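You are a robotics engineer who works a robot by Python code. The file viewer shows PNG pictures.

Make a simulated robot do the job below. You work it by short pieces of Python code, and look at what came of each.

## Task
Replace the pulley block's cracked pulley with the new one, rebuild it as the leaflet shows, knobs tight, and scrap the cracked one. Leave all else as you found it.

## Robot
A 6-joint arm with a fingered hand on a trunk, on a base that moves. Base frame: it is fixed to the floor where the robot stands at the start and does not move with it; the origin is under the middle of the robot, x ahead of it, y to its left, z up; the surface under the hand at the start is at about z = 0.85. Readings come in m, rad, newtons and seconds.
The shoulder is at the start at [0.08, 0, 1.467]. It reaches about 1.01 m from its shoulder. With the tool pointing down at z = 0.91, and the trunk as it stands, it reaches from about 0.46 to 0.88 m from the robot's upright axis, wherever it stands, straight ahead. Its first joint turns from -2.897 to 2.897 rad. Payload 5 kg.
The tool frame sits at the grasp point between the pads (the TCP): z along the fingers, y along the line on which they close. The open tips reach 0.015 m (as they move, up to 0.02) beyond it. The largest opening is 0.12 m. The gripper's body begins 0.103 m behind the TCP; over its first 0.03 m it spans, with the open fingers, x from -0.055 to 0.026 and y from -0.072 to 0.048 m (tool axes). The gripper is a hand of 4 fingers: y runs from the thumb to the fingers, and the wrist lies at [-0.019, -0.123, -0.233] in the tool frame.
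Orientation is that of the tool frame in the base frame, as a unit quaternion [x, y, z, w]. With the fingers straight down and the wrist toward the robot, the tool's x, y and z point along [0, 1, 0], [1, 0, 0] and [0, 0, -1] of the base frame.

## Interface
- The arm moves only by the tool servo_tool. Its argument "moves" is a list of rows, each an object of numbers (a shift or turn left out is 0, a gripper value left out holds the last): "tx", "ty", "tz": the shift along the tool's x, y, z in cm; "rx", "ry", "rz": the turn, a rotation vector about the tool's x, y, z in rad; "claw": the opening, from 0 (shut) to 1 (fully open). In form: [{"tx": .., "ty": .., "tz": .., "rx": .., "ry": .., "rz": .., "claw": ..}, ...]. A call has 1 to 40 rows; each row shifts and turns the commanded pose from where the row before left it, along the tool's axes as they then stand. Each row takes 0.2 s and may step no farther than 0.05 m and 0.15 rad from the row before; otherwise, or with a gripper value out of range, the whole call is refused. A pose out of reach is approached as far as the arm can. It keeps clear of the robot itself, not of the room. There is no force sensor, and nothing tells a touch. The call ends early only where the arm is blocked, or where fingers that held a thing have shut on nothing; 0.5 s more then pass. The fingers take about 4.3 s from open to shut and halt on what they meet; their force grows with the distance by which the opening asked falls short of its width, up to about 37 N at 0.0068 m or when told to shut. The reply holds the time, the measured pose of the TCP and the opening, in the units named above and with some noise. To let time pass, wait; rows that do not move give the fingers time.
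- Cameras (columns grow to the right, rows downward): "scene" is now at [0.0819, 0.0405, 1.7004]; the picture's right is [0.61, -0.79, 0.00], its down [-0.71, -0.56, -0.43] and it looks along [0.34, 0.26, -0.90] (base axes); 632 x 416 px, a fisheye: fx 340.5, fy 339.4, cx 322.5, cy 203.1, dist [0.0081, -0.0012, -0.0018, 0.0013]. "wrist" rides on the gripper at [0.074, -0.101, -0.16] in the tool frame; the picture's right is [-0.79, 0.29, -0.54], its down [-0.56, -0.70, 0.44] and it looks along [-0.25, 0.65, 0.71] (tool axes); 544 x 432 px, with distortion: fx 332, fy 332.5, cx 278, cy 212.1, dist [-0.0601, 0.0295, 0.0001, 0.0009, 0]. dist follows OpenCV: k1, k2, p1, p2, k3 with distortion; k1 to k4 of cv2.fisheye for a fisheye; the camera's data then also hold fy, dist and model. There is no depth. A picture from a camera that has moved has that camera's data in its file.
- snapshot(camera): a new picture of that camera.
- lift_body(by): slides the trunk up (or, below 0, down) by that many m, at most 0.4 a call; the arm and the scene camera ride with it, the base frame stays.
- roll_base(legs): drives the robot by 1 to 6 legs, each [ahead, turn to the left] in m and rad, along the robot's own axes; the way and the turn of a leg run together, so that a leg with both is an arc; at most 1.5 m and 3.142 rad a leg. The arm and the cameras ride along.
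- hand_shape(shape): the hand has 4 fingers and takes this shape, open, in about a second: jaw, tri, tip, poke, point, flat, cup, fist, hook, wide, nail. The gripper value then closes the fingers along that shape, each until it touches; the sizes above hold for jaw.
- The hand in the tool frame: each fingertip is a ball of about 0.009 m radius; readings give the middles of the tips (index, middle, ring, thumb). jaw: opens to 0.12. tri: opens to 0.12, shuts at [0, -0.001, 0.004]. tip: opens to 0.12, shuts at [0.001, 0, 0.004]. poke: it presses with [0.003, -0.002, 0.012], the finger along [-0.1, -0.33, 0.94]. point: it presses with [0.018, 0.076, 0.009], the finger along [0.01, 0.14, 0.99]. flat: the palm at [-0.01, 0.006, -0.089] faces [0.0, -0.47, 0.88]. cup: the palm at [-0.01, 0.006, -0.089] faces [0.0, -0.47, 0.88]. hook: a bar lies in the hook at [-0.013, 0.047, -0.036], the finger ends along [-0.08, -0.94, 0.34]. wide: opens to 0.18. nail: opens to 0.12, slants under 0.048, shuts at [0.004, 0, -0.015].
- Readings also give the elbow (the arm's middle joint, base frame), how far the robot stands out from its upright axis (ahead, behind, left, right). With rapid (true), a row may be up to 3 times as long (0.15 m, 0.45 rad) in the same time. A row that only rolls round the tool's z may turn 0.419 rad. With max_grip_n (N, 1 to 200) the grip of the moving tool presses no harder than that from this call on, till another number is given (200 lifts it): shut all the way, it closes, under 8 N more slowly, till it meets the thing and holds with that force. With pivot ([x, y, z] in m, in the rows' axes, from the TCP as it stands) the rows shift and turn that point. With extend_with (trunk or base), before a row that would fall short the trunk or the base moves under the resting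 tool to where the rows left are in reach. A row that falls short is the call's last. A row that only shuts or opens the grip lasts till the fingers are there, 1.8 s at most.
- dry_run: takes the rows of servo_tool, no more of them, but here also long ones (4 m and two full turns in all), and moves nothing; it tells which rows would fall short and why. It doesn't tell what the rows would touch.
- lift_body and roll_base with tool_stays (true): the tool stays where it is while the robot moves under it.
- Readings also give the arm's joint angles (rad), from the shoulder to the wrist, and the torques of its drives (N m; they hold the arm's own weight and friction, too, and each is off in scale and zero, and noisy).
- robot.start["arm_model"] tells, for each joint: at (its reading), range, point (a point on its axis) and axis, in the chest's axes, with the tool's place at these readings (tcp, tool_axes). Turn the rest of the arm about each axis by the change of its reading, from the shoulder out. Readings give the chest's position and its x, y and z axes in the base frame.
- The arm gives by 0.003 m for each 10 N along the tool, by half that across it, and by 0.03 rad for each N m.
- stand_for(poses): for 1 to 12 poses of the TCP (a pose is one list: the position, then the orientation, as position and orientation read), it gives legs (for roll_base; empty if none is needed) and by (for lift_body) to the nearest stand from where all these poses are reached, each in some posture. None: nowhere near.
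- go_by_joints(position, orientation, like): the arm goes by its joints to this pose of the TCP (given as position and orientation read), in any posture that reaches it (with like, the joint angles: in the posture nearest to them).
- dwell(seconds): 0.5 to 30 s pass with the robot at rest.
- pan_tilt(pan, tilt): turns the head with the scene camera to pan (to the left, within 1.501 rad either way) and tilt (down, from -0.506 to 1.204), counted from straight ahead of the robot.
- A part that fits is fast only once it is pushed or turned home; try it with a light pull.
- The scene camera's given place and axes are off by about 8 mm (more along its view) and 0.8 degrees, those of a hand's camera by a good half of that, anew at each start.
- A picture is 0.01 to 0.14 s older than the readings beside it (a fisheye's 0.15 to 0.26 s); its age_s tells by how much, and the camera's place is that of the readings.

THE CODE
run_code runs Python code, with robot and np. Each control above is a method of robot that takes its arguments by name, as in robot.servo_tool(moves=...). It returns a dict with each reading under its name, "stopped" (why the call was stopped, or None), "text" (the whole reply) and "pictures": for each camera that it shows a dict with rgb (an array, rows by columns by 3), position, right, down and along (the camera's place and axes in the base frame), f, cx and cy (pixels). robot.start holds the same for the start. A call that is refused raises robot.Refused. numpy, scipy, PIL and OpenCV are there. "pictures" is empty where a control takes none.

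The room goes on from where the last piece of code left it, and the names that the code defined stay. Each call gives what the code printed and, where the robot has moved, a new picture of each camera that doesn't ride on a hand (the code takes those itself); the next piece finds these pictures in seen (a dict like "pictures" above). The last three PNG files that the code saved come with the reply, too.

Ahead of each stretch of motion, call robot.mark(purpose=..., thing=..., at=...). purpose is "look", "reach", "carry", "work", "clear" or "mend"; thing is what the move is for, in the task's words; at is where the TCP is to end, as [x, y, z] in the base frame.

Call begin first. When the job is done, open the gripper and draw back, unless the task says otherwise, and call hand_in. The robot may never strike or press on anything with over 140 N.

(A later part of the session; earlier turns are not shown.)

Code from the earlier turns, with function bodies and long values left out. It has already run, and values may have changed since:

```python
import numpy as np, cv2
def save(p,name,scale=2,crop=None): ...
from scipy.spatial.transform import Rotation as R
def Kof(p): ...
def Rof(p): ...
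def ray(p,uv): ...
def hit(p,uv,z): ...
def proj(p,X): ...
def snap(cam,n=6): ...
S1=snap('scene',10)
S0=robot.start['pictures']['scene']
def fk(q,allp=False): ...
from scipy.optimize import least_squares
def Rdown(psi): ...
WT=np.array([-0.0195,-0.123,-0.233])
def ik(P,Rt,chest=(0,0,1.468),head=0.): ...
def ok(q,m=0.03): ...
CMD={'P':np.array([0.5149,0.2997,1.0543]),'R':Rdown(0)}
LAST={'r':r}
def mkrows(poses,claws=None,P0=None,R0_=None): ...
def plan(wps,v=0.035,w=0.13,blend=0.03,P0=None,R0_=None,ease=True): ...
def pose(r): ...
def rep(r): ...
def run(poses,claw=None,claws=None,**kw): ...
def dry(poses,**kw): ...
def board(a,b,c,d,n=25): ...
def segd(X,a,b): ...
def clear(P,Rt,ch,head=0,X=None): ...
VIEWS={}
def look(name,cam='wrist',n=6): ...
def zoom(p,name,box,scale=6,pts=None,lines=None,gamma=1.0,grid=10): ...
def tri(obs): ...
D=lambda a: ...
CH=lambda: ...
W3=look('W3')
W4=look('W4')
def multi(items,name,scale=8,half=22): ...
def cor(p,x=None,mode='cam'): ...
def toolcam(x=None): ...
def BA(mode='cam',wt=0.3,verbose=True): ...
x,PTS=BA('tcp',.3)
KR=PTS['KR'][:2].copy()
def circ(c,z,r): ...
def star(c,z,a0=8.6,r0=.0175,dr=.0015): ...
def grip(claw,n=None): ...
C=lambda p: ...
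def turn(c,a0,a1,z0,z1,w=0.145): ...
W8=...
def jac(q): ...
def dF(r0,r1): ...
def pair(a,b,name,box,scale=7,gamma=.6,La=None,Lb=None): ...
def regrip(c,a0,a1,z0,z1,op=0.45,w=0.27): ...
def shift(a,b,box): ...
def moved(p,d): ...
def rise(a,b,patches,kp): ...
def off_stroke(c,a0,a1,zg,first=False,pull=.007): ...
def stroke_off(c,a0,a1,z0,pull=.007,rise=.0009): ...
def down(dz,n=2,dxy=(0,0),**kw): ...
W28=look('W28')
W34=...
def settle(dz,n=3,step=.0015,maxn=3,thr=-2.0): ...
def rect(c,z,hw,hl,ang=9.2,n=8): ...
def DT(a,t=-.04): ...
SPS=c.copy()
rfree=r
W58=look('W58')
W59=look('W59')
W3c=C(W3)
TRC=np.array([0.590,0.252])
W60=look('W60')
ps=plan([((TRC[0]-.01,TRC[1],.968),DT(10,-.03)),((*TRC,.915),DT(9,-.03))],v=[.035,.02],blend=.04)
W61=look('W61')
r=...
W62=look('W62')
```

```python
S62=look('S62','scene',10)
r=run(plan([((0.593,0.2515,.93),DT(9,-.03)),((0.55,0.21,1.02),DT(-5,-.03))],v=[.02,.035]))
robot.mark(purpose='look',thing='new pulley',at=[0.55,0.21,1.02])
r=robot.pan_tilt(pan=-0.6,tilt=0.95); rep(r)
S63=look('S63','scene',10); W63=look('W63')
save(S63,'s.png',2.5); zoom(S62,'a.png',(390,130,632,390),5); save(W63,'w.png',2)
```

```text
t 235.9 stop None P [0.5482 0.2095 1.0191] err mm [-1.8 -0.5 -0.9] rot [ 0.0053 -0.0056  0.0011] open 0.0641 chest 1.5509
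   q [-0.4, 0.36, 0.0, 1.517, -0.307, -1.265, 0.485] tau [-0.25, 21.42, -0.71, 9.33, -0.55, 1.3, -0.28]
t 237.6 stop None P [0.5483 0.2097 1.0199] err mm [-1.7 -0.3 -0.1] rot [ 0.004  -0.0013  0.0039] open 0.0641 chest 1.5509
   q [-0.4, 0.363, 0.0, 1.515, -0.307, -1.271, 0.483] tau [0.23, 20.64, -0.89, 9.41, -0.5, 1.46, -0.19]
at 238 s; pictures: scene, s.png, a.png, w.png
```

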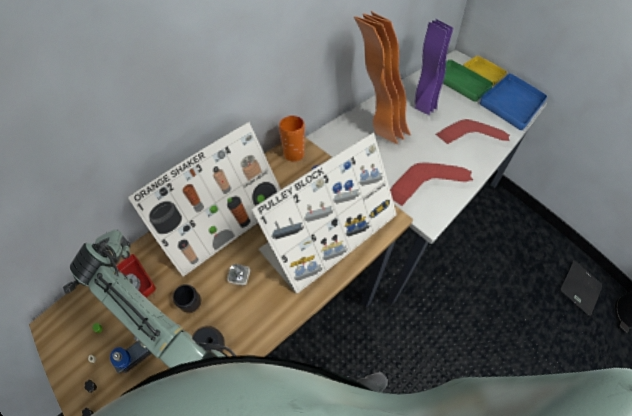

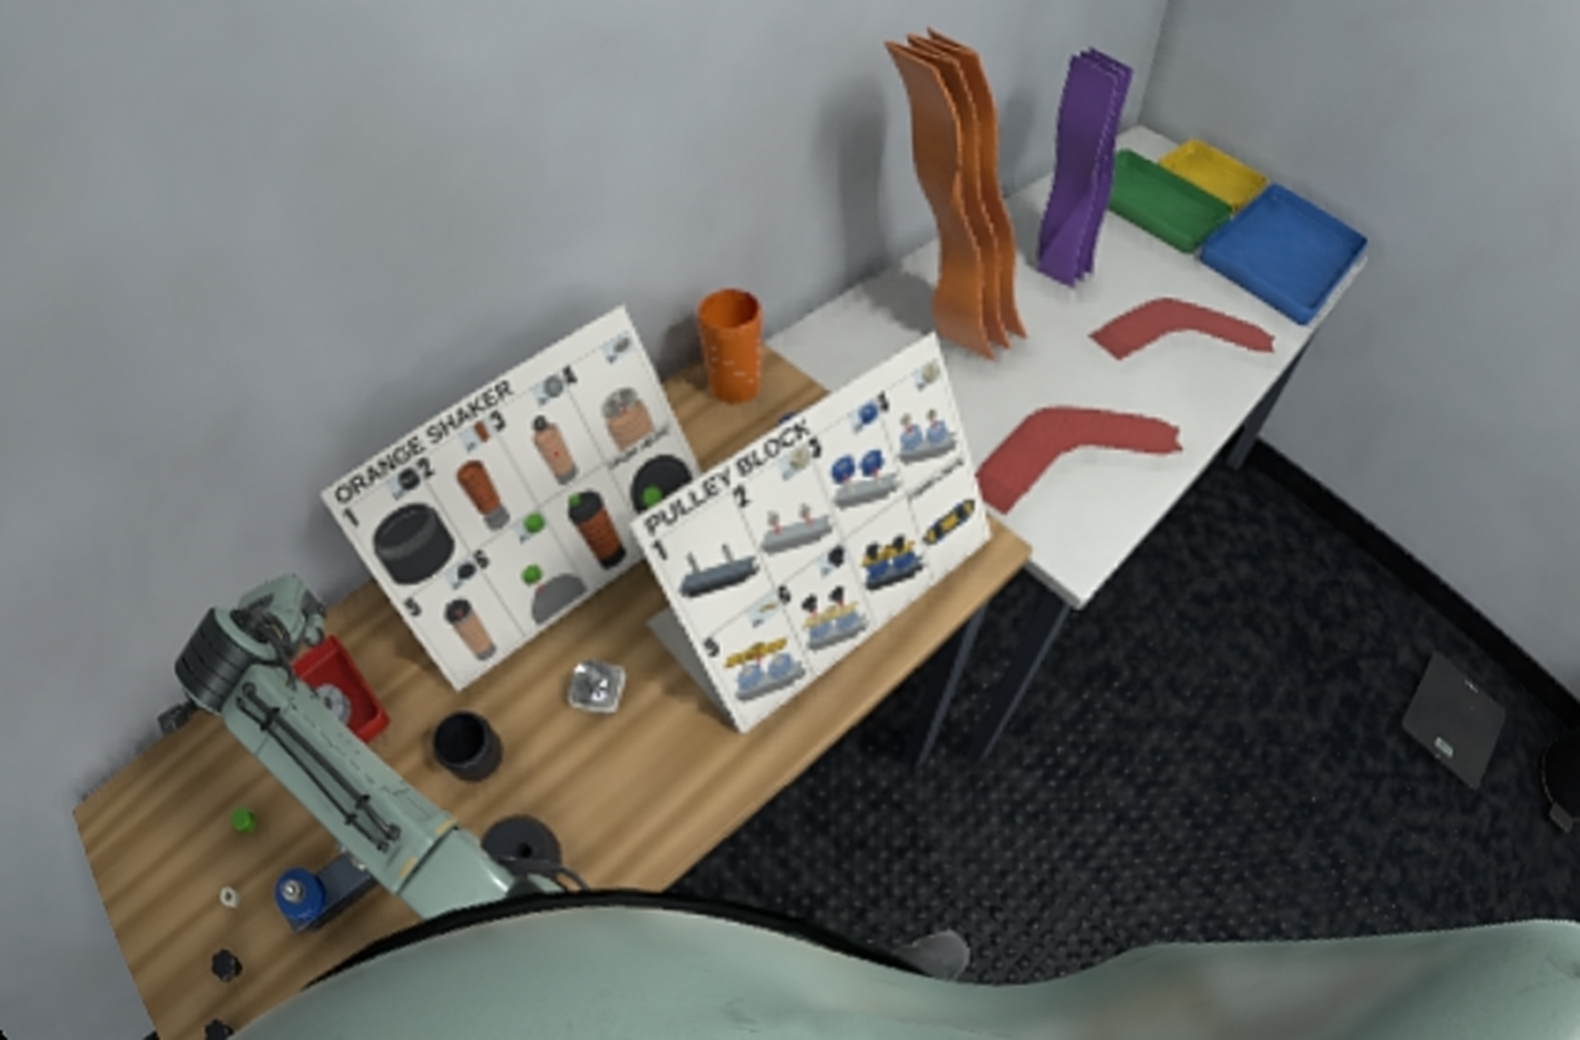

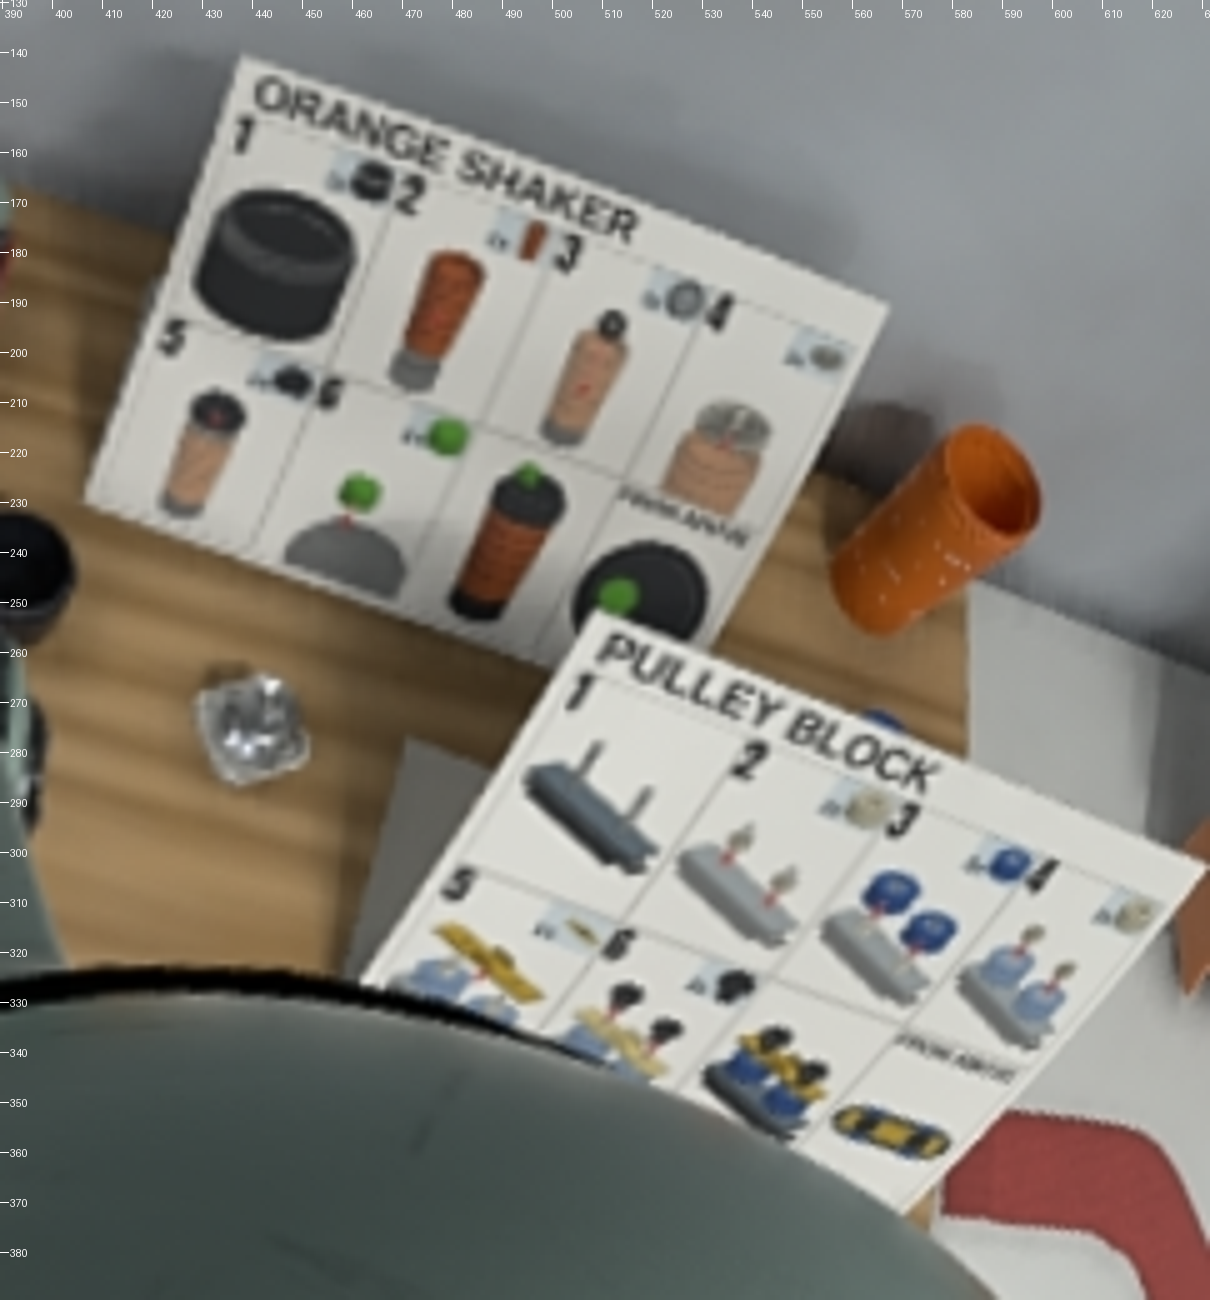

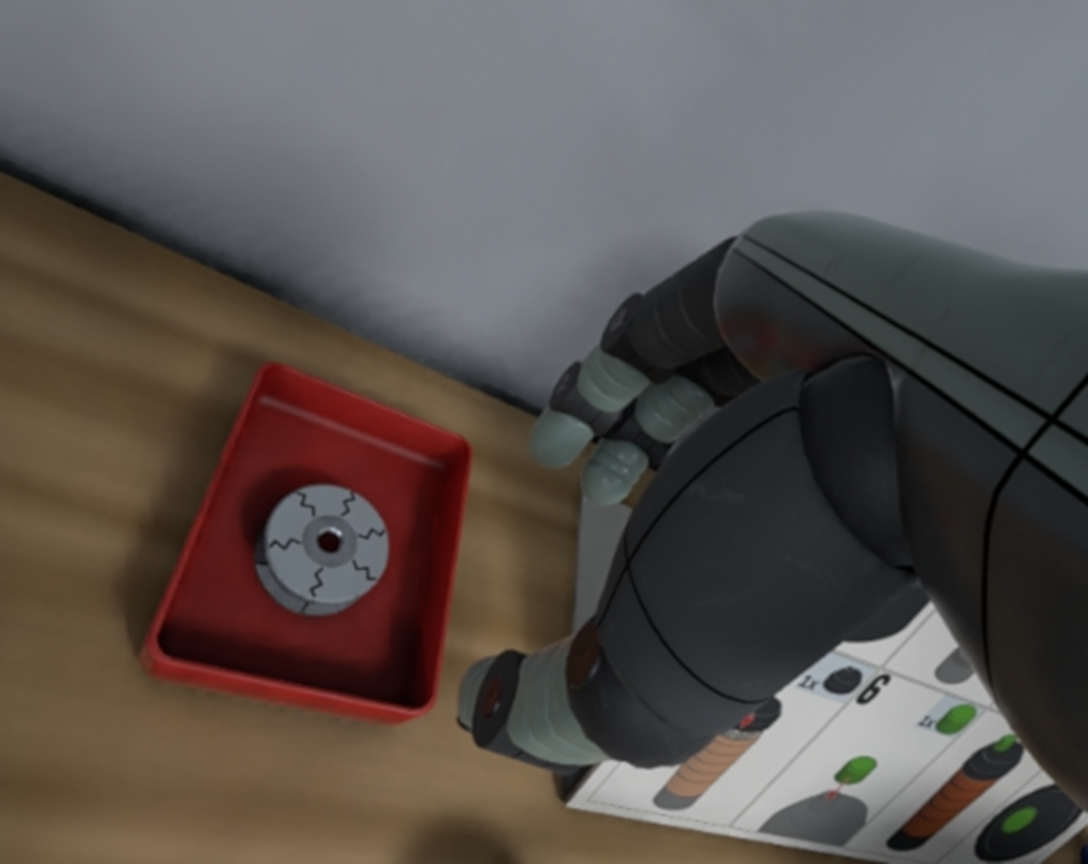

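```python
VIEWS['S0']=S0; VIEWS['S1']=S1
SO={
'S0':dict(KL=(293.5,180.7),LF=(413,213),STL=(459.7,115.7),STR=(602.5,195.5)),
'S1':dict(LF=(266,267.3),STL=(238.5,163),STR=(401.5,129.3),PTL=(377.8,233.5),PTR=(531.8,193.5),PBL=(381.2,335.5),PBR=(514.5,288.3),NP=(451.6,207.8),PF=(359.5,270.3),OT=(441,147.5),TC=(528,299.3)),
'S3':dict(KL=(303.2,211.6),KR=(330.8,221.2),G=(313,186.3),LF=(406.3,229.8),STL=(437.7,140.1),STR=(567.3,190.5)),
'S62':dict(G=(313,186.3),LF=(406.3,229.8),STL=(437.7,140.1),STR=(567.3,190.5),PTL=(508.3,251.3),PTR=(631,302.3),PBR=(569.5,372.3),PF=(470.7,276.8),OT=(588,226),SP=(284.2,197)),
'S63':dict(G=(96.5,327),SP=(90.5,358.2),LF=(182.8,276),STL=(127.7,196.8),STR=(249,121.6),PTL=(251.3,208),PTR=(373,132.6),PBL=(296.3,293),PBR=(395.6,216),PF=(258.2,249.6),OT=(291.6,125),TC=(412,219.3))}
KN=dict(KL=PTS['KL'],KR=PTS['KR'],G=PTS['G'],LF=PTS['LF'],SP=np.array([*SPS,.8625]))
multi([(S63,SO['S63'][k]) for k in SO['S63']],'a.png',scale=12,half=14)
def scor(p,x):
    q=dict(p); Rc=Rof(p); q['position']=p['position']+Rc@x[:3]; q['right'],q['down'],q['along']=(Rc@R.from_rotvec(x[3:6]).as_matrix()).T; return q
un=sorted({k for o in SO.values() for k in o}-set(KN))
zk=dict(NP=.8735,PF=.852,PBL=.852,PBR=.852,TC=.85)
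X0=np.array([hit(S1,SO['S1'][k],zk.get(k,1.1)) for k in un])
def res(x):
    X=dict(zip(un,x[6:].reshape(-1,3))); X.update(KN); out=[]
    for v,o in SO.items():
        q=scor(VIEWS[v],x); out+=list((proj(q,[X[k] for k in o])-np.array(list(o.values()))).ravel())
    return np.r_[out,[(X[k][2]-z)/.002 for k,z in zk.items()],x[:3]/.012,x[3:6]/.02]
s=least_squares(res,np.r_[np.zeros(6),X0.ravel()],x_scale=.001); SX=s.x[:6]; SP_=dict(zip(un,s.x[6:].reshape(-1,3)))
print(np.sqrt(np.mean(s.fun**2)),SX,SP_)
SC=lambda p:scor(p,SX)
print('leg',hit(SC(S63),(369,308),0),hit(SC(S63),(390,307),0),'base corner',hit(SC(S63),(386,378),.25),'wall',hit(SC(S63),(306,138),.85),hit(SC(S63),(29,324),.85),'orange foot',hit(SC(S63),(293.5,152),.85))
```

```text
0.5777429390458104 [-0.002   0.0062  0.0225  0.0112  0.002  -0.0018] {'NP': array([ 0.6303, -0.4927,  0.8735]), 'OT': array([ 0.7678, -0.4716,  1.0012]), 'PBL': array([ 0.2956, -0.1873,  0.8521]), 'PBR': array([ 0.3397, -0.605 ,  0.8522]), 'PF': array([ 0.4837, -0.1667,  0.852 ]), 'PTL': array([ 0.4372, -0.1698,  1.1231]), 'PTR': array([ 0.4814, -0.5806,  1.1224]), 'STL': array([0.6667, 0.1027, 1.1243]), 'STR': array([ 0.7348, -0.3101,  1.1174]), 'TC': array([ 0.2953, -0.6404,  0.8501])}
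leg [ 0.3042 -0.5931  0.    ] [ 0.2397 -0.6905  0.    ] base corner [-0.0539 -0.3748  0.25  ] wall [ 0.8216 -0.5594  0.85  ] [0.6654 0.712  0.85  ] orange foot [ 0.7824 -0.4775  0.85  ]
at 238 s; pictures: a.png
```

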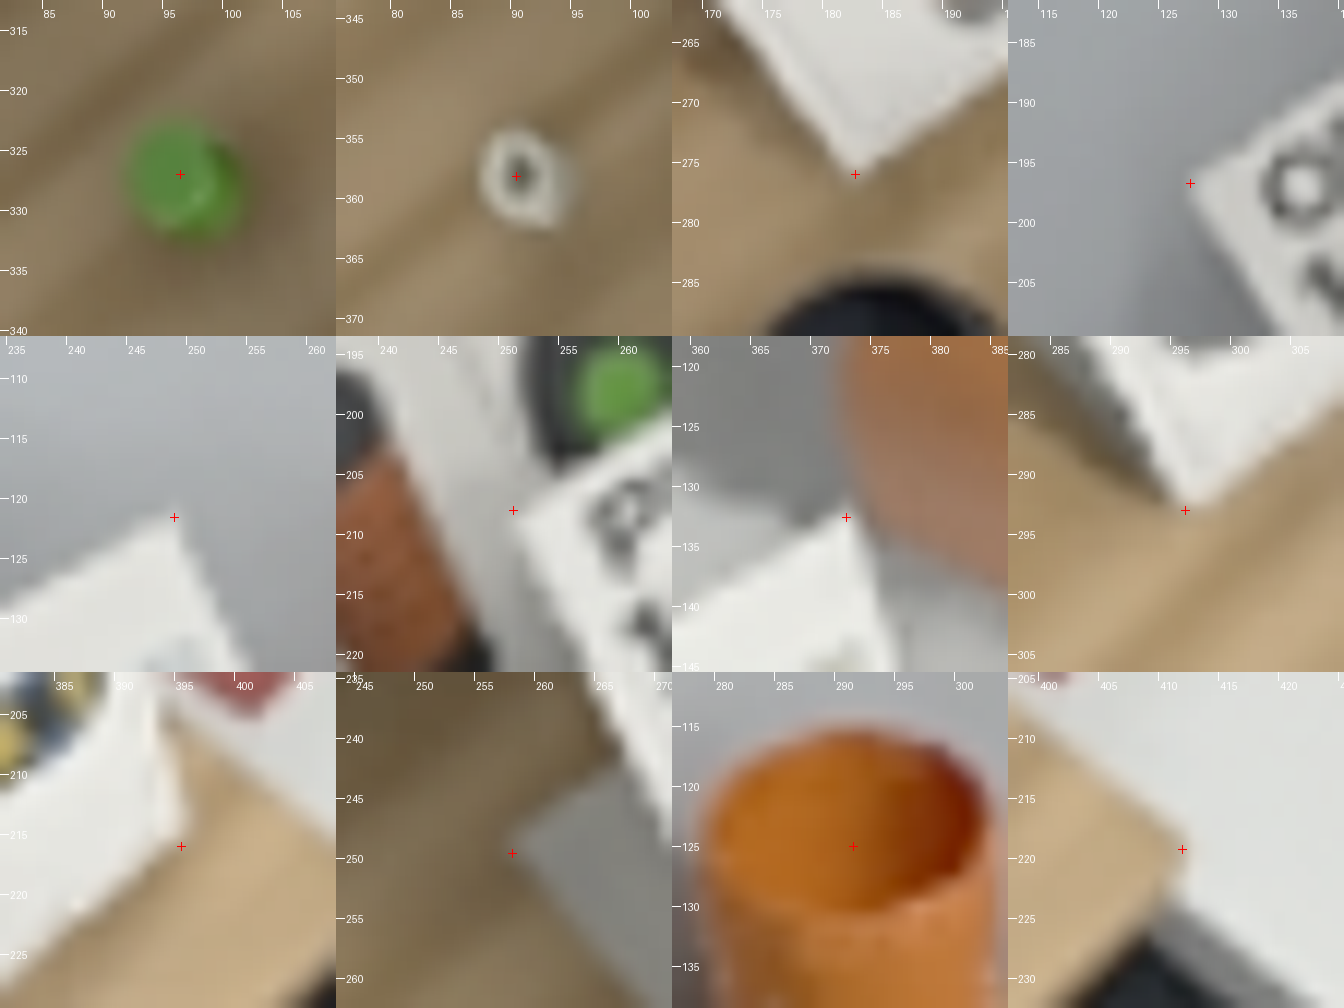

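```python
NP=SP_['NP'].copy()
def build_obs():
    g=SP_
    B1=board(g['PBL'],g['PBR'],g['PTL'],g['PTR'],30)
    B2=board(PTS['LF'],PTS['LF']+g['STR']-g['STL'],g['STL'],g['STR'],30)
    back=g['PF']-g['PBL']; Gs=[]
    for t in (.15,.5,.85):
        b=g['PBL']+(g['PBR']-g['PBL'])*t; tp=g['PTL']+(g['PTR']-g['PTL'])*t
        Gs.append(np.linspace(b+back,b+(tp-b)*.85,25))
    tube=np.concatenate([circ(TUBE,z,.041)[::3] for z in np.linspace(.85,1.003,12)]+[circ(TUBE,1.003,.02)[::6]])
    wall=board(np.array([.69,.6,.85]),np.array([.86,-.8,.85]),np.array([.69,.6,1.6]),np.array([.86,-.8,1.6]),30)
    return dict(pl=np.r_[B1,np.concatenate(Gs)],sl=B2,tube=tube,wall=wall)
TUBE=np.array([.772,-.474]); OB=build_obs()
HANDC=[((0,-.05,.003),(0,-.06,-.04),.014),((0,-.06,-.04),(0,-.045,-.1),.022),((.011,.05,.004),(.011,.062,-.045),.012),((-.012,.05,.004),(-.012,.062,-.045),.012),((-.034,.04,-.04),(-.034,-.008,-.06),.014),((0,.06,-.045),(0,.035,-.095),.026),((-.015,.02,-.1),(-.015,-.05,-.14),.045),((.074,-.101,-.16),(.08,-.115,-.18),.022),((.074,-.11,-.175),(0,-.08,-.17),.012)]
def caps(P,Rt,ch,head):
    q=ik(P,Rt,ch,head)
    if not ok(q) or q[3]<.36: return None
    _,_,pts=fk(q,True); pts=pts@R.from_rotvec([0,0,head]).as_matrix().T+np.array(ch)
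    return [('upper',pts[1],pts[3],.06),('elbow',pts[3],pts[4],.058),('fore',pts[4],pts[5],.048),('wrist',pts[5],P+Rt@np.array([-.015,-.05,-.14]),.048)]+[('hand%d'%i,P+Rt@np.array(a),P+Rt@np.array(b),rr) for i,(a,b,rr) in enumerate(HANDC)]
from scipy.spatial import cKDTree
def mktree():
    global TREE,LAB
    TREE=cKDTree(np.concatenate(list(OB.values()))); LAB=np.concatenate([[k]*len(v) for k,v in OB.items()])
mktree()
def clr(P,Rt,ch,head,full=False):
    cs=caps(np.array(P),Rt,ch,head)
    if cs is None: return None
    out=[]
    for n,a,b,rr in cs:
        dd,ii=TREE.query(np.linspace(a,b,max(3,int(np.linalg.norm(b-a)/.015)))); k=dd.argmin(); out.append((round(float(dd[k]-rr),3),n,str(LAB[ii[k]])))
    out.sort(); return out[:4] if full else out[0]
for xy,head in [((0,0),-.6),((0.0,-.1),-.9),((0.02,-.15),-1.0),((0.03,-.2),-1.0),((0.0,-.25),-1.0),((0,-.25),-.4),((-0.03,-.3),-1.2),((-0.05,-.35),-.3),((0.05,-.12),-1.14)]:
    res_=[]
    for z in np.arange(1.40,1.561,.02):
        for a in list(range(-170,-40,10))+list(range(60,180,10)):
            c=clr([*NP[:2],.8665],DT(a,-.03),(*xy,z),head)
            if c: res_.append((c,round(z,2),a))
    res_.sort(key=lambda x:-x[0][0]); print(xy,head,res_[:3])
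```

```text
(0, 0) -0.6 [((-0.014, 'fore', 'pl'), np.float64(1.52), -80), ((-0.017, 'fore', 'pl'), np.float64(1.54), -70), ((-0.025, 'elbow', 'pl'), np.float64(1.46), -100)]
(0.0, -0.1) -0.9 [((0.002, 'fore', 'pl'), np.float64(1.52), -100), ((-0.013, 'fore', 'pl'), np.float64(1.54), -90), ((-0.017, 'elbow', 'pl'), np.float64(1.48), -110)]
(0.02, -0.15) -1.0 [((-0.007, 'elbow', 'pl'), np.float64(1.52), -110), ((-0.014, 'fore', 'pl'), np.float64(1.54), -100), ((-0.021, 'fore', 'pl'), np.float64(1.56), -90)]
(0.03, -0.2) -1.0 [((-0.001, 'elbow', 'pl'), np.float64(1.52), -120), ((-0.006, 'elbow', 'pl'), np.float64(1.54), -110), ((-0.013, 'fore', 'pl'), np.float64(1.56), -100)]
(0.0, -0.25) -1.0 [((0.001, 'fore', 'pl'), np.float64(1.52), -110), ((-0.013, 'fore', 'pl'), np.float64(1.54), -100), ((-0.02, 'elbow', 'pl'), np.float64(1.48), -120)]
(0, -0.25) -0.4 [((-0.001, 'hand7', 'tube'), np.float64(1.46), -140), ((-0.006, 'elbow', 'pl'), np.float64(1.52), -120), ((-0.009, 'elbow', 'pl'), np.float64(1.54), -110)]
(-0.03, -0.3) -1.2 [((-0.021, 'fore', 'pl'), np.float64(1.52), -90), ((-0.028, 'fore', 'pl'), np.float64(1.48), -100), ((-0.031, 'fore', 'pl'), np.float64(1.54), -80)]
(-0.05, -0.35) -0.3 [((-0.001, 'fore', 'pl'), np.float64(1.5), -110), ((-0.008, 'fore', 'pl'), np.float64(1.56), -90), ((-0.018, 'fore', 'pl'), np.float64(1.52), -100)]
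(0.05, -0.12) -1.14 [((0.002, 'elbow', 'pl'), np.float64(1.54), -110), ((-0.004, 'fore', 'pl'), np.float64(1.56), -100), ((-0.018, 'elbow', 'pl'), np.float64(1.5), -120)]
at 238 s; pictures: none, as the robot has not moved
```

```python
A,B=SC(S1),SC(S63)
for n,u,v in [('white corner',(535,329.5),(432.5,241.5)),('sculpt top',(546.5,55.5),(354,16)),('sculpt foot',(535,207),(396,143)),('grey bit',(448,367),(385,376))]:
    print(n,tri([(A,u),(B,v)]))
print(ray(A,(448,367)),A['position'],ray(B,(385,376)),B['position']-CH()*[1,1,0])
print('scale',hit(B,[(575,261),(561,288),(590,314),(601,285)],0),'wallfoot',hit(B,[(500,182),(625,290)],0))
print('box',hit(C(W8),[(76,70),(88,38),(90,0)],0),hit(C(W4),[(398,340),(475,318),(398,424),(540,424)],0))
print('mat',hit(SC(S62),[(150,311),(238,361)],0))
print(LAST['r']['stands out'])
for a in (-110,90,110):
    q=R.from_matrix(DT(a,-.03)).as_quat(); print(a,robot.stand_for(poses=[[NP[0],NP[1],.8665,*q]])['text'])
zoom(S63,'a.png',(330,200,632,416),5,gamma=.45); zoom(S1,'b.png',(380,280,560,416),7,gamma=.45)
```

```text
white corner (array([ 0.2097, -0.6816,  0.7785]), [array([ 0.3, -0.4]), array([-0.2,  0.4])])
sculpt top (array([ 0.7846, -0.7352,  1.337 ]), [array([ 0. , -0.7]), array([0.1, 0.6])])
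sculpt foot (array([ 0.6142, -0.8598,  0.8265]), [array([ 0.2, -0.5]), array([-0.1,  0.5])])
grey bit (array([ 0.0373, -0.0128,  1.7765]), [array([-166.7, -200.6]), array([-461.5, -367.8])])
[[ 0.0665 -0.3618 -0.9299]] [ 0.1161 -0.0106  1.6912] [[-0.005  -0.2113 -0.9774]] [ 0.102  -0.0479  1.7746]
scale [[-0.3755 -1.9548  0.    ]
 [-0.4086 -1.677   0.    ]
 [-0.6967 -1.7186 -0.    ]
 [-0.6517 -1.9886  0.    ]] wallfoot [[ 0.4425 -1.9947  0.    ]
 [-0.8551 -2.1556 -0.    ]]
box [[-0.7474  0.0392  0.    ]
 [-0.9621  0.0274  0.    ]
 [-1.2222 -0.0319 -0.    ]] [[-0.6915 -0.5102  0.    ]
 [-1.3171 -1.0964  0.    ]
 [-0.7767 -0.1463  0.    ]
 [-1.9494 -0.759   0.    ]]
mat [[-0.1867  1.1021  0.    ]
 [-0.0974  0.5113  0.    ]]
[0.766, 0.296, 0.338, 0.338]
-110 legs: [[0.0, -0.588], [0.2704, 0.0], [0.0, 0.588]]
by: -0.2
90 legs: [[0.0, -1.25], [0.4743, 0.0], [0.0, 1.25]]
by: -0.2
110 legs: [[0.0, -0.541], [0.4373, 0.0], [0.0, 0.541]]
by: 0.0
at 238 s; pictures: scene, a.png, b.png
```

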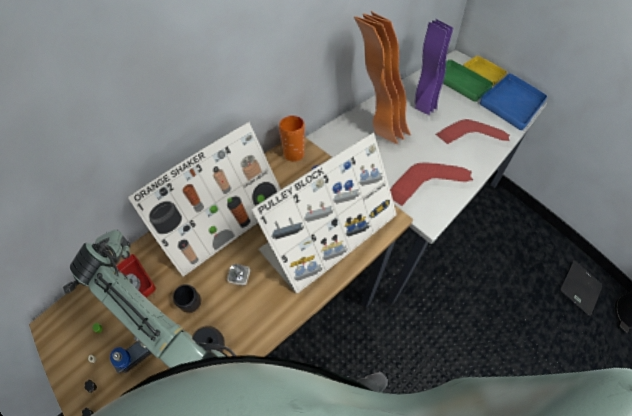

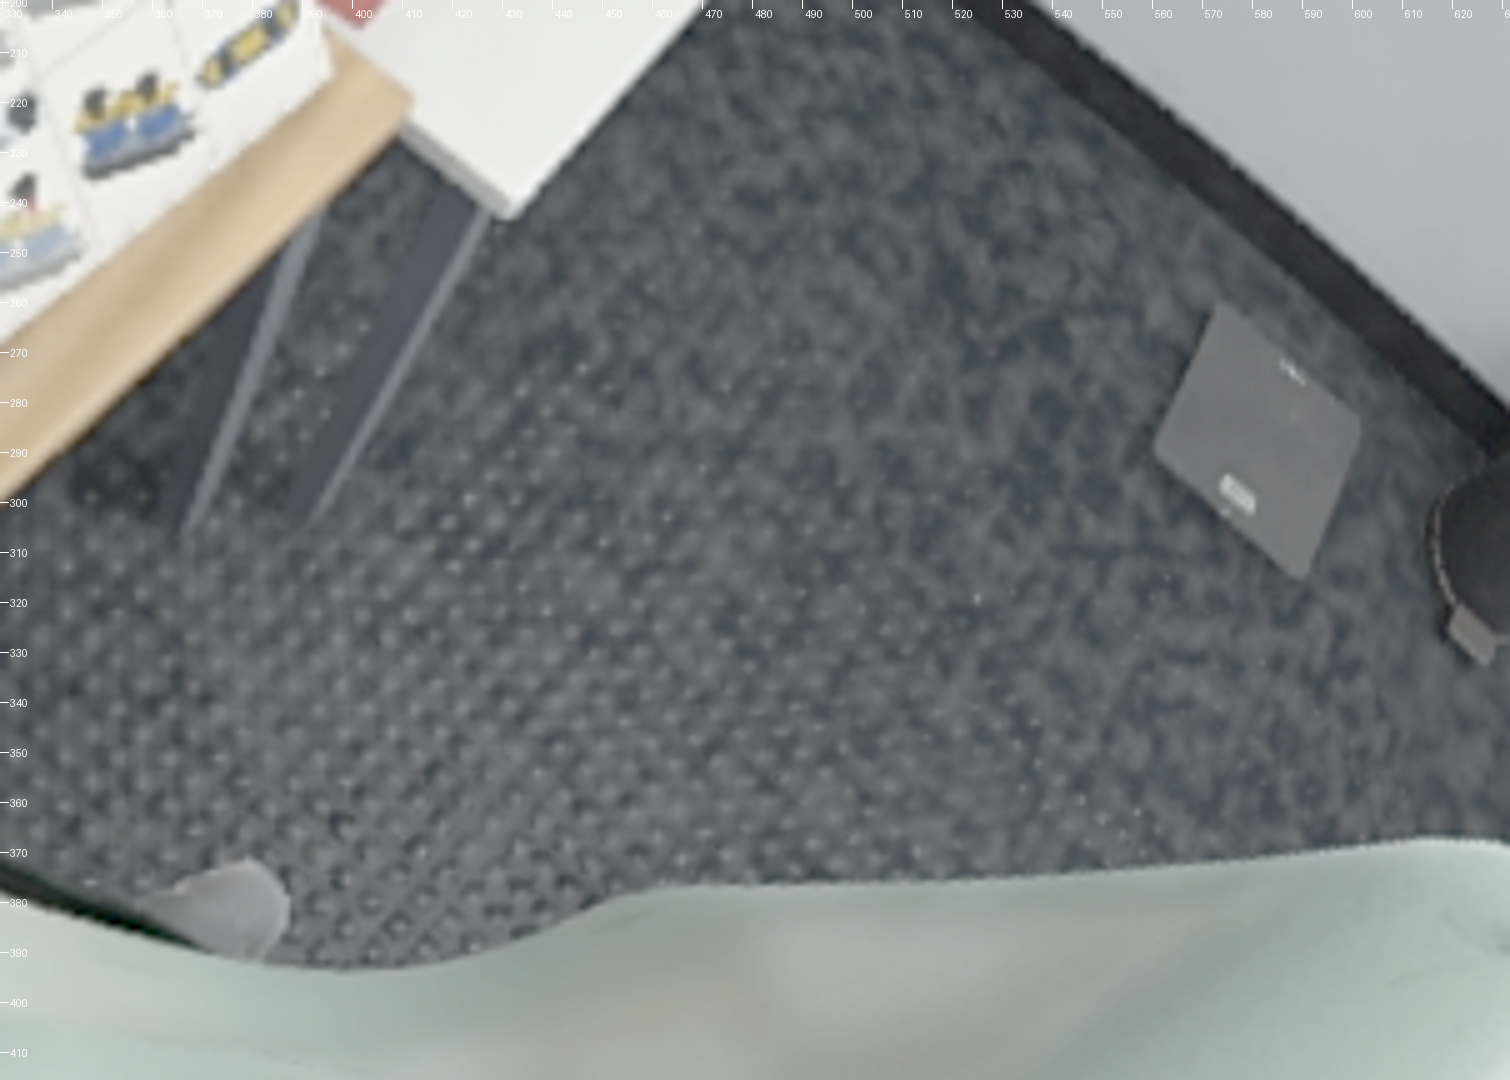

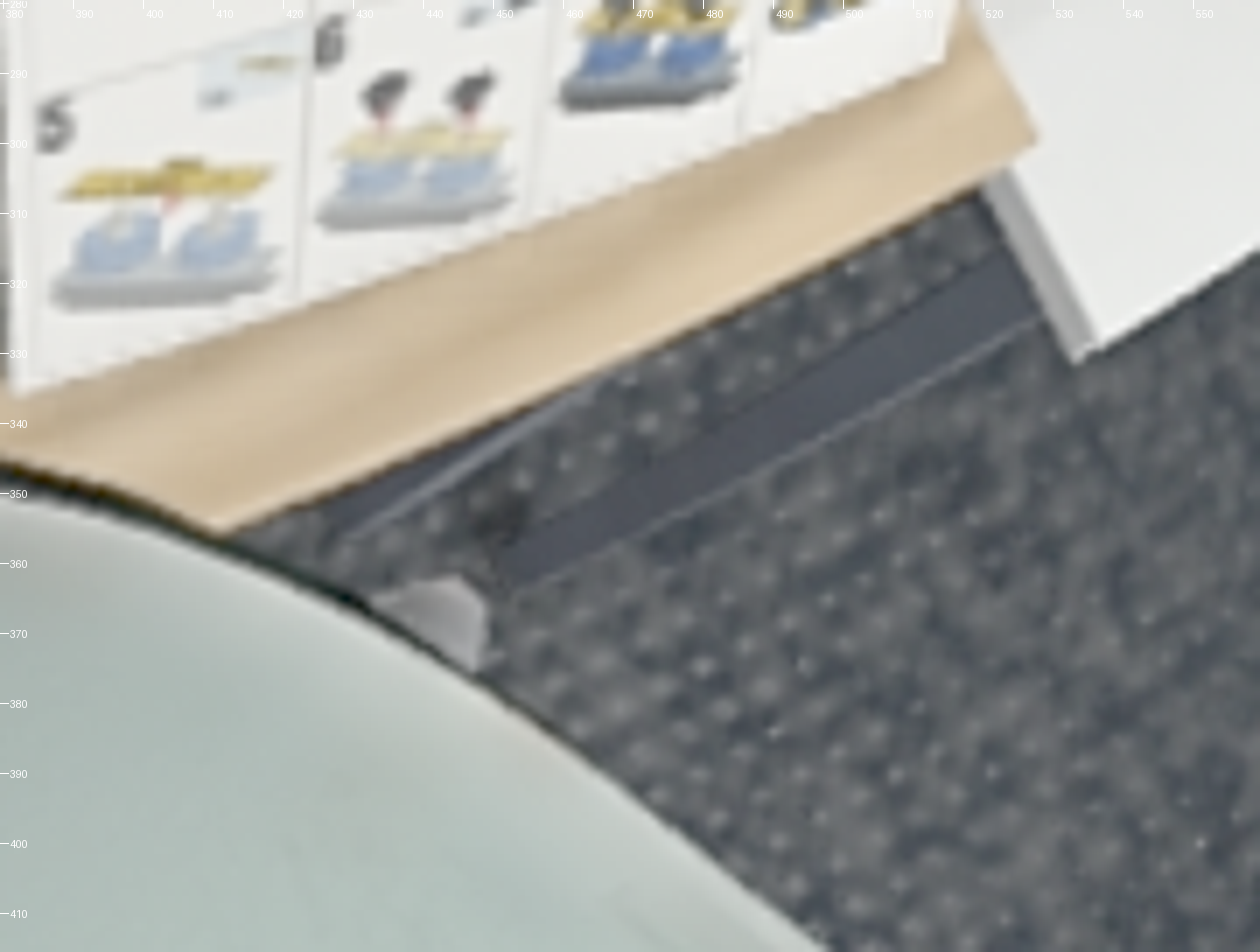

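```python
for xy,head in [((0.06,0),0),((0.1,0),0),((0.14,0),0),((0.17,0),0),((0.2,0),0),((0.14,0.03),0.2),((0.18,0.05),0.3)]:
    res_=[]
    for z in (1.46,1.49,1.52,1.55):
        for a in range(-130,-30,5):
            cs=[clr([*NP[:2],zz],DT(a,-.03),(*xy,z),head) for zz in (.8665,.93)]
            if all(cs): res_.append((min(cs),round(z,2),a))
    res_.sort(key=lambda x:-x[0][0]); print(xy,head,res_[:2],[x for x in res_ if x[1]==1.55][:2])
```

```text
(0.06, 0) 0 [((0.005, 'elbow', 'pl'), 1.55, -90), ((-0.003, 'fore', 'pl'), 1.55, -85)] [((0.005, 'elbow', 'pl'), 1.55, -90), ((-0.003, 'fore', 'pl'), 1.55, -85)]
(0.1, 0) 0 [((0.004, 'elbow', 'pl'), 1.55, -105), ((0.003, 'elbow', 'pl'), 1.52, -115)] [((0.004, 'elbow', 'pl'), 1.55, -105), ((-0.005, 'elbow', 'pl'), 1.55, -100)]
(0.14, 0) 0 [((0.003, 'hand7', 'tube'), 1.55, -115), ((0.0, 'hand7', 'tube'), 1.52, -125)] [((0.003, 'hand7', 'tube'), 1.55, -115), ((-0.001, 'hand7', 'tube'), 1.55, -120)]
(0.17, 0) 0 [((0.002, 'elbow', 'pl'), 1.55, -115), ((0.0, 'hand7', 'tube'), 1.55, -125)] [((0.002, 'elbow', 'pl'), 1.55, -115), ((0.0, 'hand7', 'tube'), 1.55, -125)]
(0.2, 0) 0 [((0.0, 'hand7', 'tube'), 1.55, -125), ((-0.001, 'hand7', 'tube'), 1.55, -130)] [((0.0, 'hand7', 'tube'), 1.55, -125), ((-0.001, 'hand7', 'tube'), 1.55, -130)]
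(0.14, 0.03) 0.2 [((0.012, 'elbow', 'pl'), 1.55, -105), ((0.003, 'hand7', 'tube'), 1.52, -115)] [((0.012, 'elbow', 'pl'), 1.55, -105), ((0.002, 'elbow', 'pl'), 1.55, -100)]
(0.18, 0.05) 0.3 [((0.017, 'elbow', 'pl'), 1.55, -105), ((0.01, 'hand7', 'tube'), 1.55, -110)] [((0.017, 'elbow', 'pl'), 1.55, -105), ((0.01, 'hand7', 'tube'), 1.55, -110)]
at 238 s; pictures: none, as the robot has not moved
```

```python
import time
from scipy import ndimage as ndi
sc1=np.array([[.70,-.74,.78],[.62,-.87,.78],[.70,-.93,.78],[.80,-.80,.78]]); 
OB['sculpt']=np.concatenate([board(np.array([.60,-.86,.78]),np.array([.76,-.74,.78]),np.array([.64,-.82,1.34]),np.array([.79,-.73,1.34]),12),board(np.array([.60,-.86,.78]),np.array([.60,-.95,.78]),np.array([.64,-.82,1.34]),np.array([.64,-.93,1.34]),12)])
mktree()
G0=np.array([-.1,-1.1,.82]); GS=.008; GN=(130,190,100)
gg=np.stack(np.meshgrid(*[G0[i]+GS*np.arange(GN[i]) for i in range(3)],indexing='ij'),-1)
t=time.time(); DF=np.minimum(TREE.query(gg.reshape(-1,3),distance_upper_bound=.15,workers=-1)[0],.15).reshape(GN).astype(np.float32); print(time.time()-t); del gg
def dist(X): return ndi.map_coordinates(DF,((X-G0)/GS).reshape(-1,3).T,order=1,mode='nearest').reshape(X.shape[:-1])
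L1=np.hypot(.0387,.407); A1=np.arctan2(.0387,.407); L2=np.hypot(.0387,.3399); A2=np.arctan2(-.0387,.3399)
def handclr(P,Rt):
    c=np.full(P.shape[:-1],1.)
    for a,b,rr in HANDC+[(WT,(-.015,-.05,-.14),.048)]:
        for s in (0,.5,1): c=np.minimum(c,dist(P+Rt@(np.array(a)*(1-s)+np.array(b)*s))-rr)
    return c
def armclr(P,Rt,sh):
    W=P+Rt@WT-sh; r_=np.hypot(W[...,0],W[...,1]); h=-W[...,2]; u=np.stack([W[...,0]/r_,W[...,1]/r_,0*r_],-1)
    Dd=(r_*r_+h*h-L1*L1-L2*L2)/(2*L1*L2); e=np.arccos(np.clip(Dd,-1,1)); t1=np.arctan2(r_,h)-np.arctan2(L2*np.sin(e),L1+L2*np.cos(e))
    dv=lambda t:u*np.sin(t)[...,None]-np.array([0,0,1.])*np.cos(t)[...,None]
    E=sh+L1*dv(t1); f=dv(t1+e-A2); Ww=W+sh; F=Ww-.2312*f
    q6=np.arccos(np.clip(f@(Rt@np.array([0,.6017,.7987])),-1,1))
    c=dist(E)-.058
    for s in (.33,.67,1): c=np.minimum(c,dist(E+(F-E)*s)-(.056-.01*s))
    for s in np.linspace(.1,1,10): c=np.minimum(c,dist(F+(Ww-F)*s)-.042)
    for s in (.7,.85): c=np.minimum(c,dist(sh+(E-sh)*s)-.07)
    return np.where((e>.16)&(q6<1.98),c,-1)
xs=np.arange(.33,.76,.02)+(NP[0]-.63); ys=np.arange(-.693,.1,.02)+(NP[1]+.493); zs=.8665+.02*np.arange(19); als=np.arange(-130,1,10)
PG=np.stack(np.meshgrid(xs,ys,zs,indexing='ij'),-1)
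HC=np.stack([handclr(PG,DT(a,-.03)) for a in als],-1)
ix=np.argmin(abs(xs-NP[0])); iy=np.argmin(abs(ys-NP[1]))
m=np.ones(HC.shape[:2],bool); m[ix,iy]=False; HC[m,:2]=-1
def widest(sh):
    Cc=np.minimum(HC,np.stack([armclr(PG,DT(a,-.03),np.array(sh)) for a in als],-1))
    g=Cc[ix,iy,0]; lo,hi=-.05,g.max()
    if hi<-.5: return None
    for _ in range(8):
        mid=(lo+hi)/2; lab,_n=ndi.label(Cc>=mid,ndi.generate_binary_structure(4,2))
        if (set(lab[ix,iy,0])&set(lab[:,-1,6:].ravel()))-{0}: lo=mid
        else: hi=mid
    return round(lo,3),round(float(g.max()),3),int(als[g.argmax()])
for sh in [(x,y,z) for x,y in[(.14,0),(.18,0),(.22,0),(.26,0),(.30,0),(.26,.08),(.3,.1),(.12,-.1),(.1,-.2)] for z in (1.555,)]:
    print(sh,widest(sh))
print(time.time()-t)
```

```text
1.1165087223052979
(0.14, 0, 1.555) (np.float64(-0.003), -0.003, -80)
(0.18, 0, 1.555) (np.float64(0.014), 0.014, -100)
(0.22, 0, 1.555) (np.float64(0.01), 0.011, -110)
(0.26, 0, 1.555) (np.float64(0.001), 0.001, -110)
(0.3, 0, 1.555) (np.float64(-0.001), -0.001, -120)
(0.26, 0.08, 1.555) (np.float64(0.026), 0.03, -100)
(0.3, 0.1, 1.555) (np.float64(0.03), 0.03, -100)
(0.12, -0.1, 1.555) (np.float64(0.003), 0.003, -100)
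(0.1, -0.2, 1.555) (np.float64(0.009), 0.009, -110)
3.9847891330718994
at 238 s; pictures: none, as the robot has not moved
```

```python
P0g=np.array([[*NP[:2],.8665]])
def best_at(sh,rng,tilts=((-.03,0),)):
    o=[]
    for a in rng:
        for tx,ty in tilts:
            Rt=D(a)@R.from_rotvec([tx,ty,0]).as_matrix()
            Ps=P0g+np.array([[0,0,0],[0,0,.025]])
            o.append((round(float(min(handclr(Ps,Rt).min(),armclr(Ps,Rt,np.array(sh)).min())),3),a,tx,ty))
    return max(o)
for y in (.2,.15,.1,.05,0,-.1,-.2,-.3,-.4,-.5,-.7,-.85,-1.0):
    print(y,[ (x,max((best_at((x,y,z),list(range(-130,-40,5))+list(range(40,181,10)))[:2],z) for z in (1.47,1.51,1.555))) for x in (.06,.12,.18,.24,.3)])
```

```text
0.2 [(0.06, ((-1.0, 180), 1.555)), (0.12, ((-1.0, 180), 1.555)), (0.18, ((-1.0, 180), 1.555)), (0.24, ((-1.0, 180), 1.555)), (0.3, ((0.034, -95), 1.47))]
0.15 [(0.06, ((-1.0, 180), 1.555)), (0.12, ((-1.0, 180), 1.555)), (0.18, ((-1.0, 180), 1.555)), (0.24, ((0.015, -100), 1.47)), (0.3, ((0.03, -100), 1.51))]
0.1 [(0.06, ((-1.0, 180), 1.555)), (0.12, ((-1.0, 180), 1.555)), (0.18, ((0.002, -100), 1.47)), (0.24, ((0.019, -105), 1.51)), (0.3, ((0.03, -100), 1.555))]
0.05 [(0.06, ((-1.0, 180), 1.555)), (0.12, ((-0.006, -75), 1.51)), (0.18, ((0.014, -85), 1.555)), (0.24, ((0.02, -105), 1.555)), (0.3, ((0.011, -110), 1.555))]
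0 [(0.06, ((-0.021, -80), 1.47)), (0.12, ((0.001, -75), 1.555)), (0.18, ((0.02, -105), 1.555)), (0.24, ((0.007, -110), 1.555)), (0.3, ((0.003, -115), 1.555))]
-0.1 [(0.06, ((-0.006, -95), 1.51)), (0.12, ((0.012, -105), 1.555)), (0.18, ((-0.0, -125), 1.555)), (0.24, ((-0.001, -130), 1.555)), (0.3, ((0.013, 80), 1.51))]
-0.2 [(0.06, ((0.001, -95), 1.555)), (0.12, ((0.001, -115), 1.555)), (0.18, ((-0.001, -130), 1.555)), (0.24, ((0.02, 90), 1.555)), (0.3, ((0.017, 100), 1.555))]
-0.3 [(0.06, ((0.007, -105), 1.555)), (0.12, ((-0.0, -125), 1.555)), (0.18, ((0.013, 100), 1.555)), (0.24, ((0.0, 110), 1.555)), (0.3, ((-0.033, -110), 1.47))]
-0.4 [(0.06, ((0.005, -105), 1.555)), (0.12, ((-0.001, -125), 1.555)), (0.18, ((0.019, 130), 1.555)), (0.24, ((-0.033, 110), 1.555)), (0.3, ((-0.034, -100), 1.51))]
-0.5 [(0.06, ((0.006, -100), 1.555)), (0.12, ((0.01, 110), 1.555)), (0.18, ((0.011, 140), 1.555)), (0.24, ((-0.034, -105), 1.555)), (0.3, ((-0.034, -80), 1.47))]
-0.7 [(0.06, ((0.028, 100), 1.51)), (0.12, ((0.035, 110), 1.555)), (0.18, ((0.027, 90), 1.555)), (0.24, ((0.031, 100), 1.51)), (0.3, ((0.037, 90), 1.51))]
-0.85 [(0.06, ((0.041, 90), 1.47)), (0.12, ((0.043, 100), 1.51)), (0.18, ((0.043, 100), 1.555)), (0.24, ((0.043, 100), 1.555)), (0.3, ((0.043, 100), 1.555))]
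-1.0 [(0.06, ((0.006, 50), 1.47)), (0.12, ((0.038, 80), 1.47)), (0.18, ((0.043, 100), 1.51)), (0.24, ((0.043, 100), 1.555)), (0.3, ((0.043, 100), 1.555))]
at 238 s; pictures: none, as the robot has not moved
```

```python
pair(W8,W34,'a.png',(0,0,200,130),4,gamma=.45)
def arc_end(s,h,x0=-.138,y0=.001,h0=.0015):
    c=s*np.sinc(h/2/np.pi); return np.array([x0+c*np.cos(h0+h/2),y0+c*np.sin(h0+h/2)]),h0+h
Pz=np.array([[*NP[:2],z] for z in np.arange(.8665,1.17,.02)])
for s_,h in [(.32,.3),(.34,.35),(.36,.35),(.34,.45),(.36,.42),(.38,.45),(.38,.55)]:
    xy,hh=arc_end(s_,h); sh=np.array([*(xy+.08*np.array([np.cos(hh),np.sin(hh)])),1.551]); Rz=R.from_rotvec([0,0,hh]).as_matrix()[:2,:2]
    col=min(.193-.159*p[1]-p[0] for p in (xy+Rz@[-.115,.128],xy+Rz@[-.115,-.128]))
    print(s_,h,sh,'col',round(col,3),[(a,round(float(handclr(Pz,DT(a,-.03)).min()),3),round(float(armclr(Pz,DT(a,-.03),sh).min()),3)) for a in (-80,-85,-90,-95,-100)])
```

```text
0.32 0.3 [0.2535 0.0729 1.551 ] col 0.105 [(-80, 0.022, -0.014), (-85, 0.027, -0.008), (-90, 0.035, -0.0), (-95, 0.04, 0.008), (-100, 0.03, 0.019)]
0.34 0.35 [0.2701 0.0879 1.551 ] col 0.078 [(-80, 0.022, -0.009), (-85, 0.027, -0.002), (-90, 0.035, 0.005), (-95, 0.04, 0.014), (-100, 0.03, 0.024)]
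0.36 0.35 [0.2897 0.0914 1.551 ] col 0.058 [(-80, 0.022, -0.009), (-85, 0.027, -0.002), (-90, 0.035, 0.006), (-95, 0.04, 0.015), (-100, 0.03, 0.023)]
0.34 0.45 [0.2625 0.1116 1.551 ] col 0.064 [(-80, 0.022, 0.008), (-85, 0.027, 0.014), (-90, 0.035, 0.021), (-95, 0.04, -1.0), (-100, 0.03, -1.0)]
0.36 0.42 [0.2844 0.1087 1.551 ] col 0.048 [(-80, 0.022, 0.001), (-85, 0.027, 0.008), (-90, 0.035, 0.016), (-95, 0.04, 0.024), (-100, 0.03, 0.034)]
0.38 0.45 [0.3012 0.1205 1.551 ] col 0.024 [(-80, 0.022, 0.007), (-85, 0.027, 0.013), (-90, 0.035, 0.021), (-95, 0.04, 0.03), (-100, 0.03, 0.039)]
0.38 0.55 [0.2911 0.1454 1.551 ] col 0.011 [(-80, 0.022, 0.024), (-85, 0.027, -1.0), (-90, 0.035, -1.0), (-95, 0.04, -1.0), (-100, 0.03, -1.0)]
at 238 s; pictures: a.png
```

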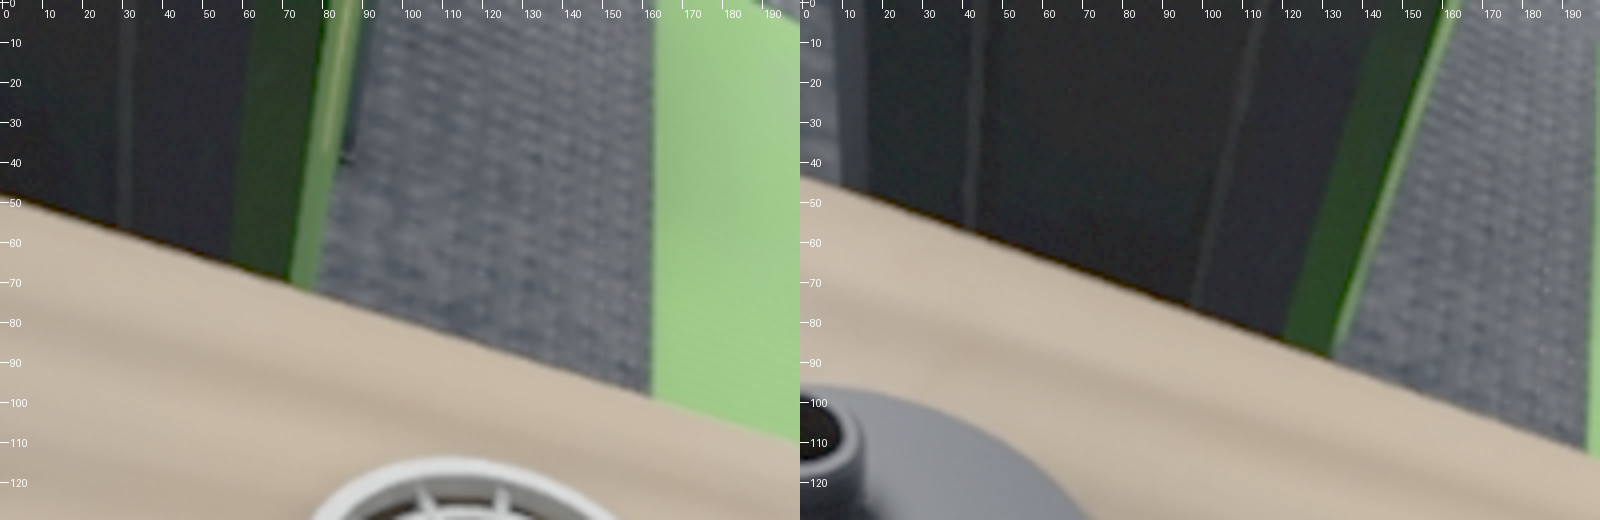

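```python
def xyint(a,u,b,v):
    d1=ray(a,u)[0]; d2=ray(b,v)[0]; t=np.linalg.solve(np.c_[d1[:2],-d2[:2]],(b['position']-a['position'])[:2]); return a['position']+d1*t[0]
A,B=cor(W8,None,'tcp'),cor(W34,None,'tcp')
for u,v in [((31,30),(108,30)),((59.5,30),(134,30)),((77,30),(150,30)),((83,30),(153,30))]: print(xyint(A,u,B,v))
for v in [(8,30),(16,30),(43,30),(108,30),(134,30),(150,30)]:
    d=ray(B,v)[0]; print(v,[(B['position']+d*(x-B['position'][0])/d[0]).round(3) for x in(-.2,-.25,-.3,-.4)])
zoom(W4,'a.png',(380,290,544,432),6,gamma=.4); zoom(W28,'b.png',(300,250,544,432),5,gamma=.4)
```

```text
[-0.2354  0.0495  0.5337]
[-0.2492  0.0954  0.553 ]
[-0.2613  0.124   0.5626]
[-0.3098  0.1266  0.5317]
(8, 30) [array([-0.2  , -0.119,  0.513]), array([-0.25 , -0.141,  0.467]), array([-0.3  , -0.164,  0.421]), array([-0.4  , -0.208,  0.329])]
(16, 30) [array([-0.2  , -0.105,  0.522]), array([-0.25 , -0.126,  0.477]), array([-0.3  , -0.147,  0.432]), array([-0.4  , -0.19 ,  0.342])]
(43, 30) [array([-0.2  , -0.058,  0.554]), array([-0.25 , -0.075,  0.511]), array([-0.3  , -0.093,  0.469]), array([-0.4  , -0.128,  0.383])]
(108, 30) [array([-0.2  ,  0.056,  0.629]), array([-0.25 ,  0.047,  0.592]), array([-0.3  ,  0.038,  0.555]), array([-0.4  ,  0.02 ,  0.481])]
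(134, 30) [array([-0.2  ,  0.101,  0.659]), array([-0.25 ,  0.095,  0.624]), array([-0.3  ,  0.09 ,  0.589]), array([-0.4  ,  0.078,  0.52 ])]
(150, 30) [array([-0.2  ,  0.128,  0.677]), array([-0.25 ,  0.125,  0.643]), array([-0.3  ,  0.121,  0.61 ]), array([-0.4  ,  0.114,  0.543])]
at 238 s; pictures: a.png, b.png
```

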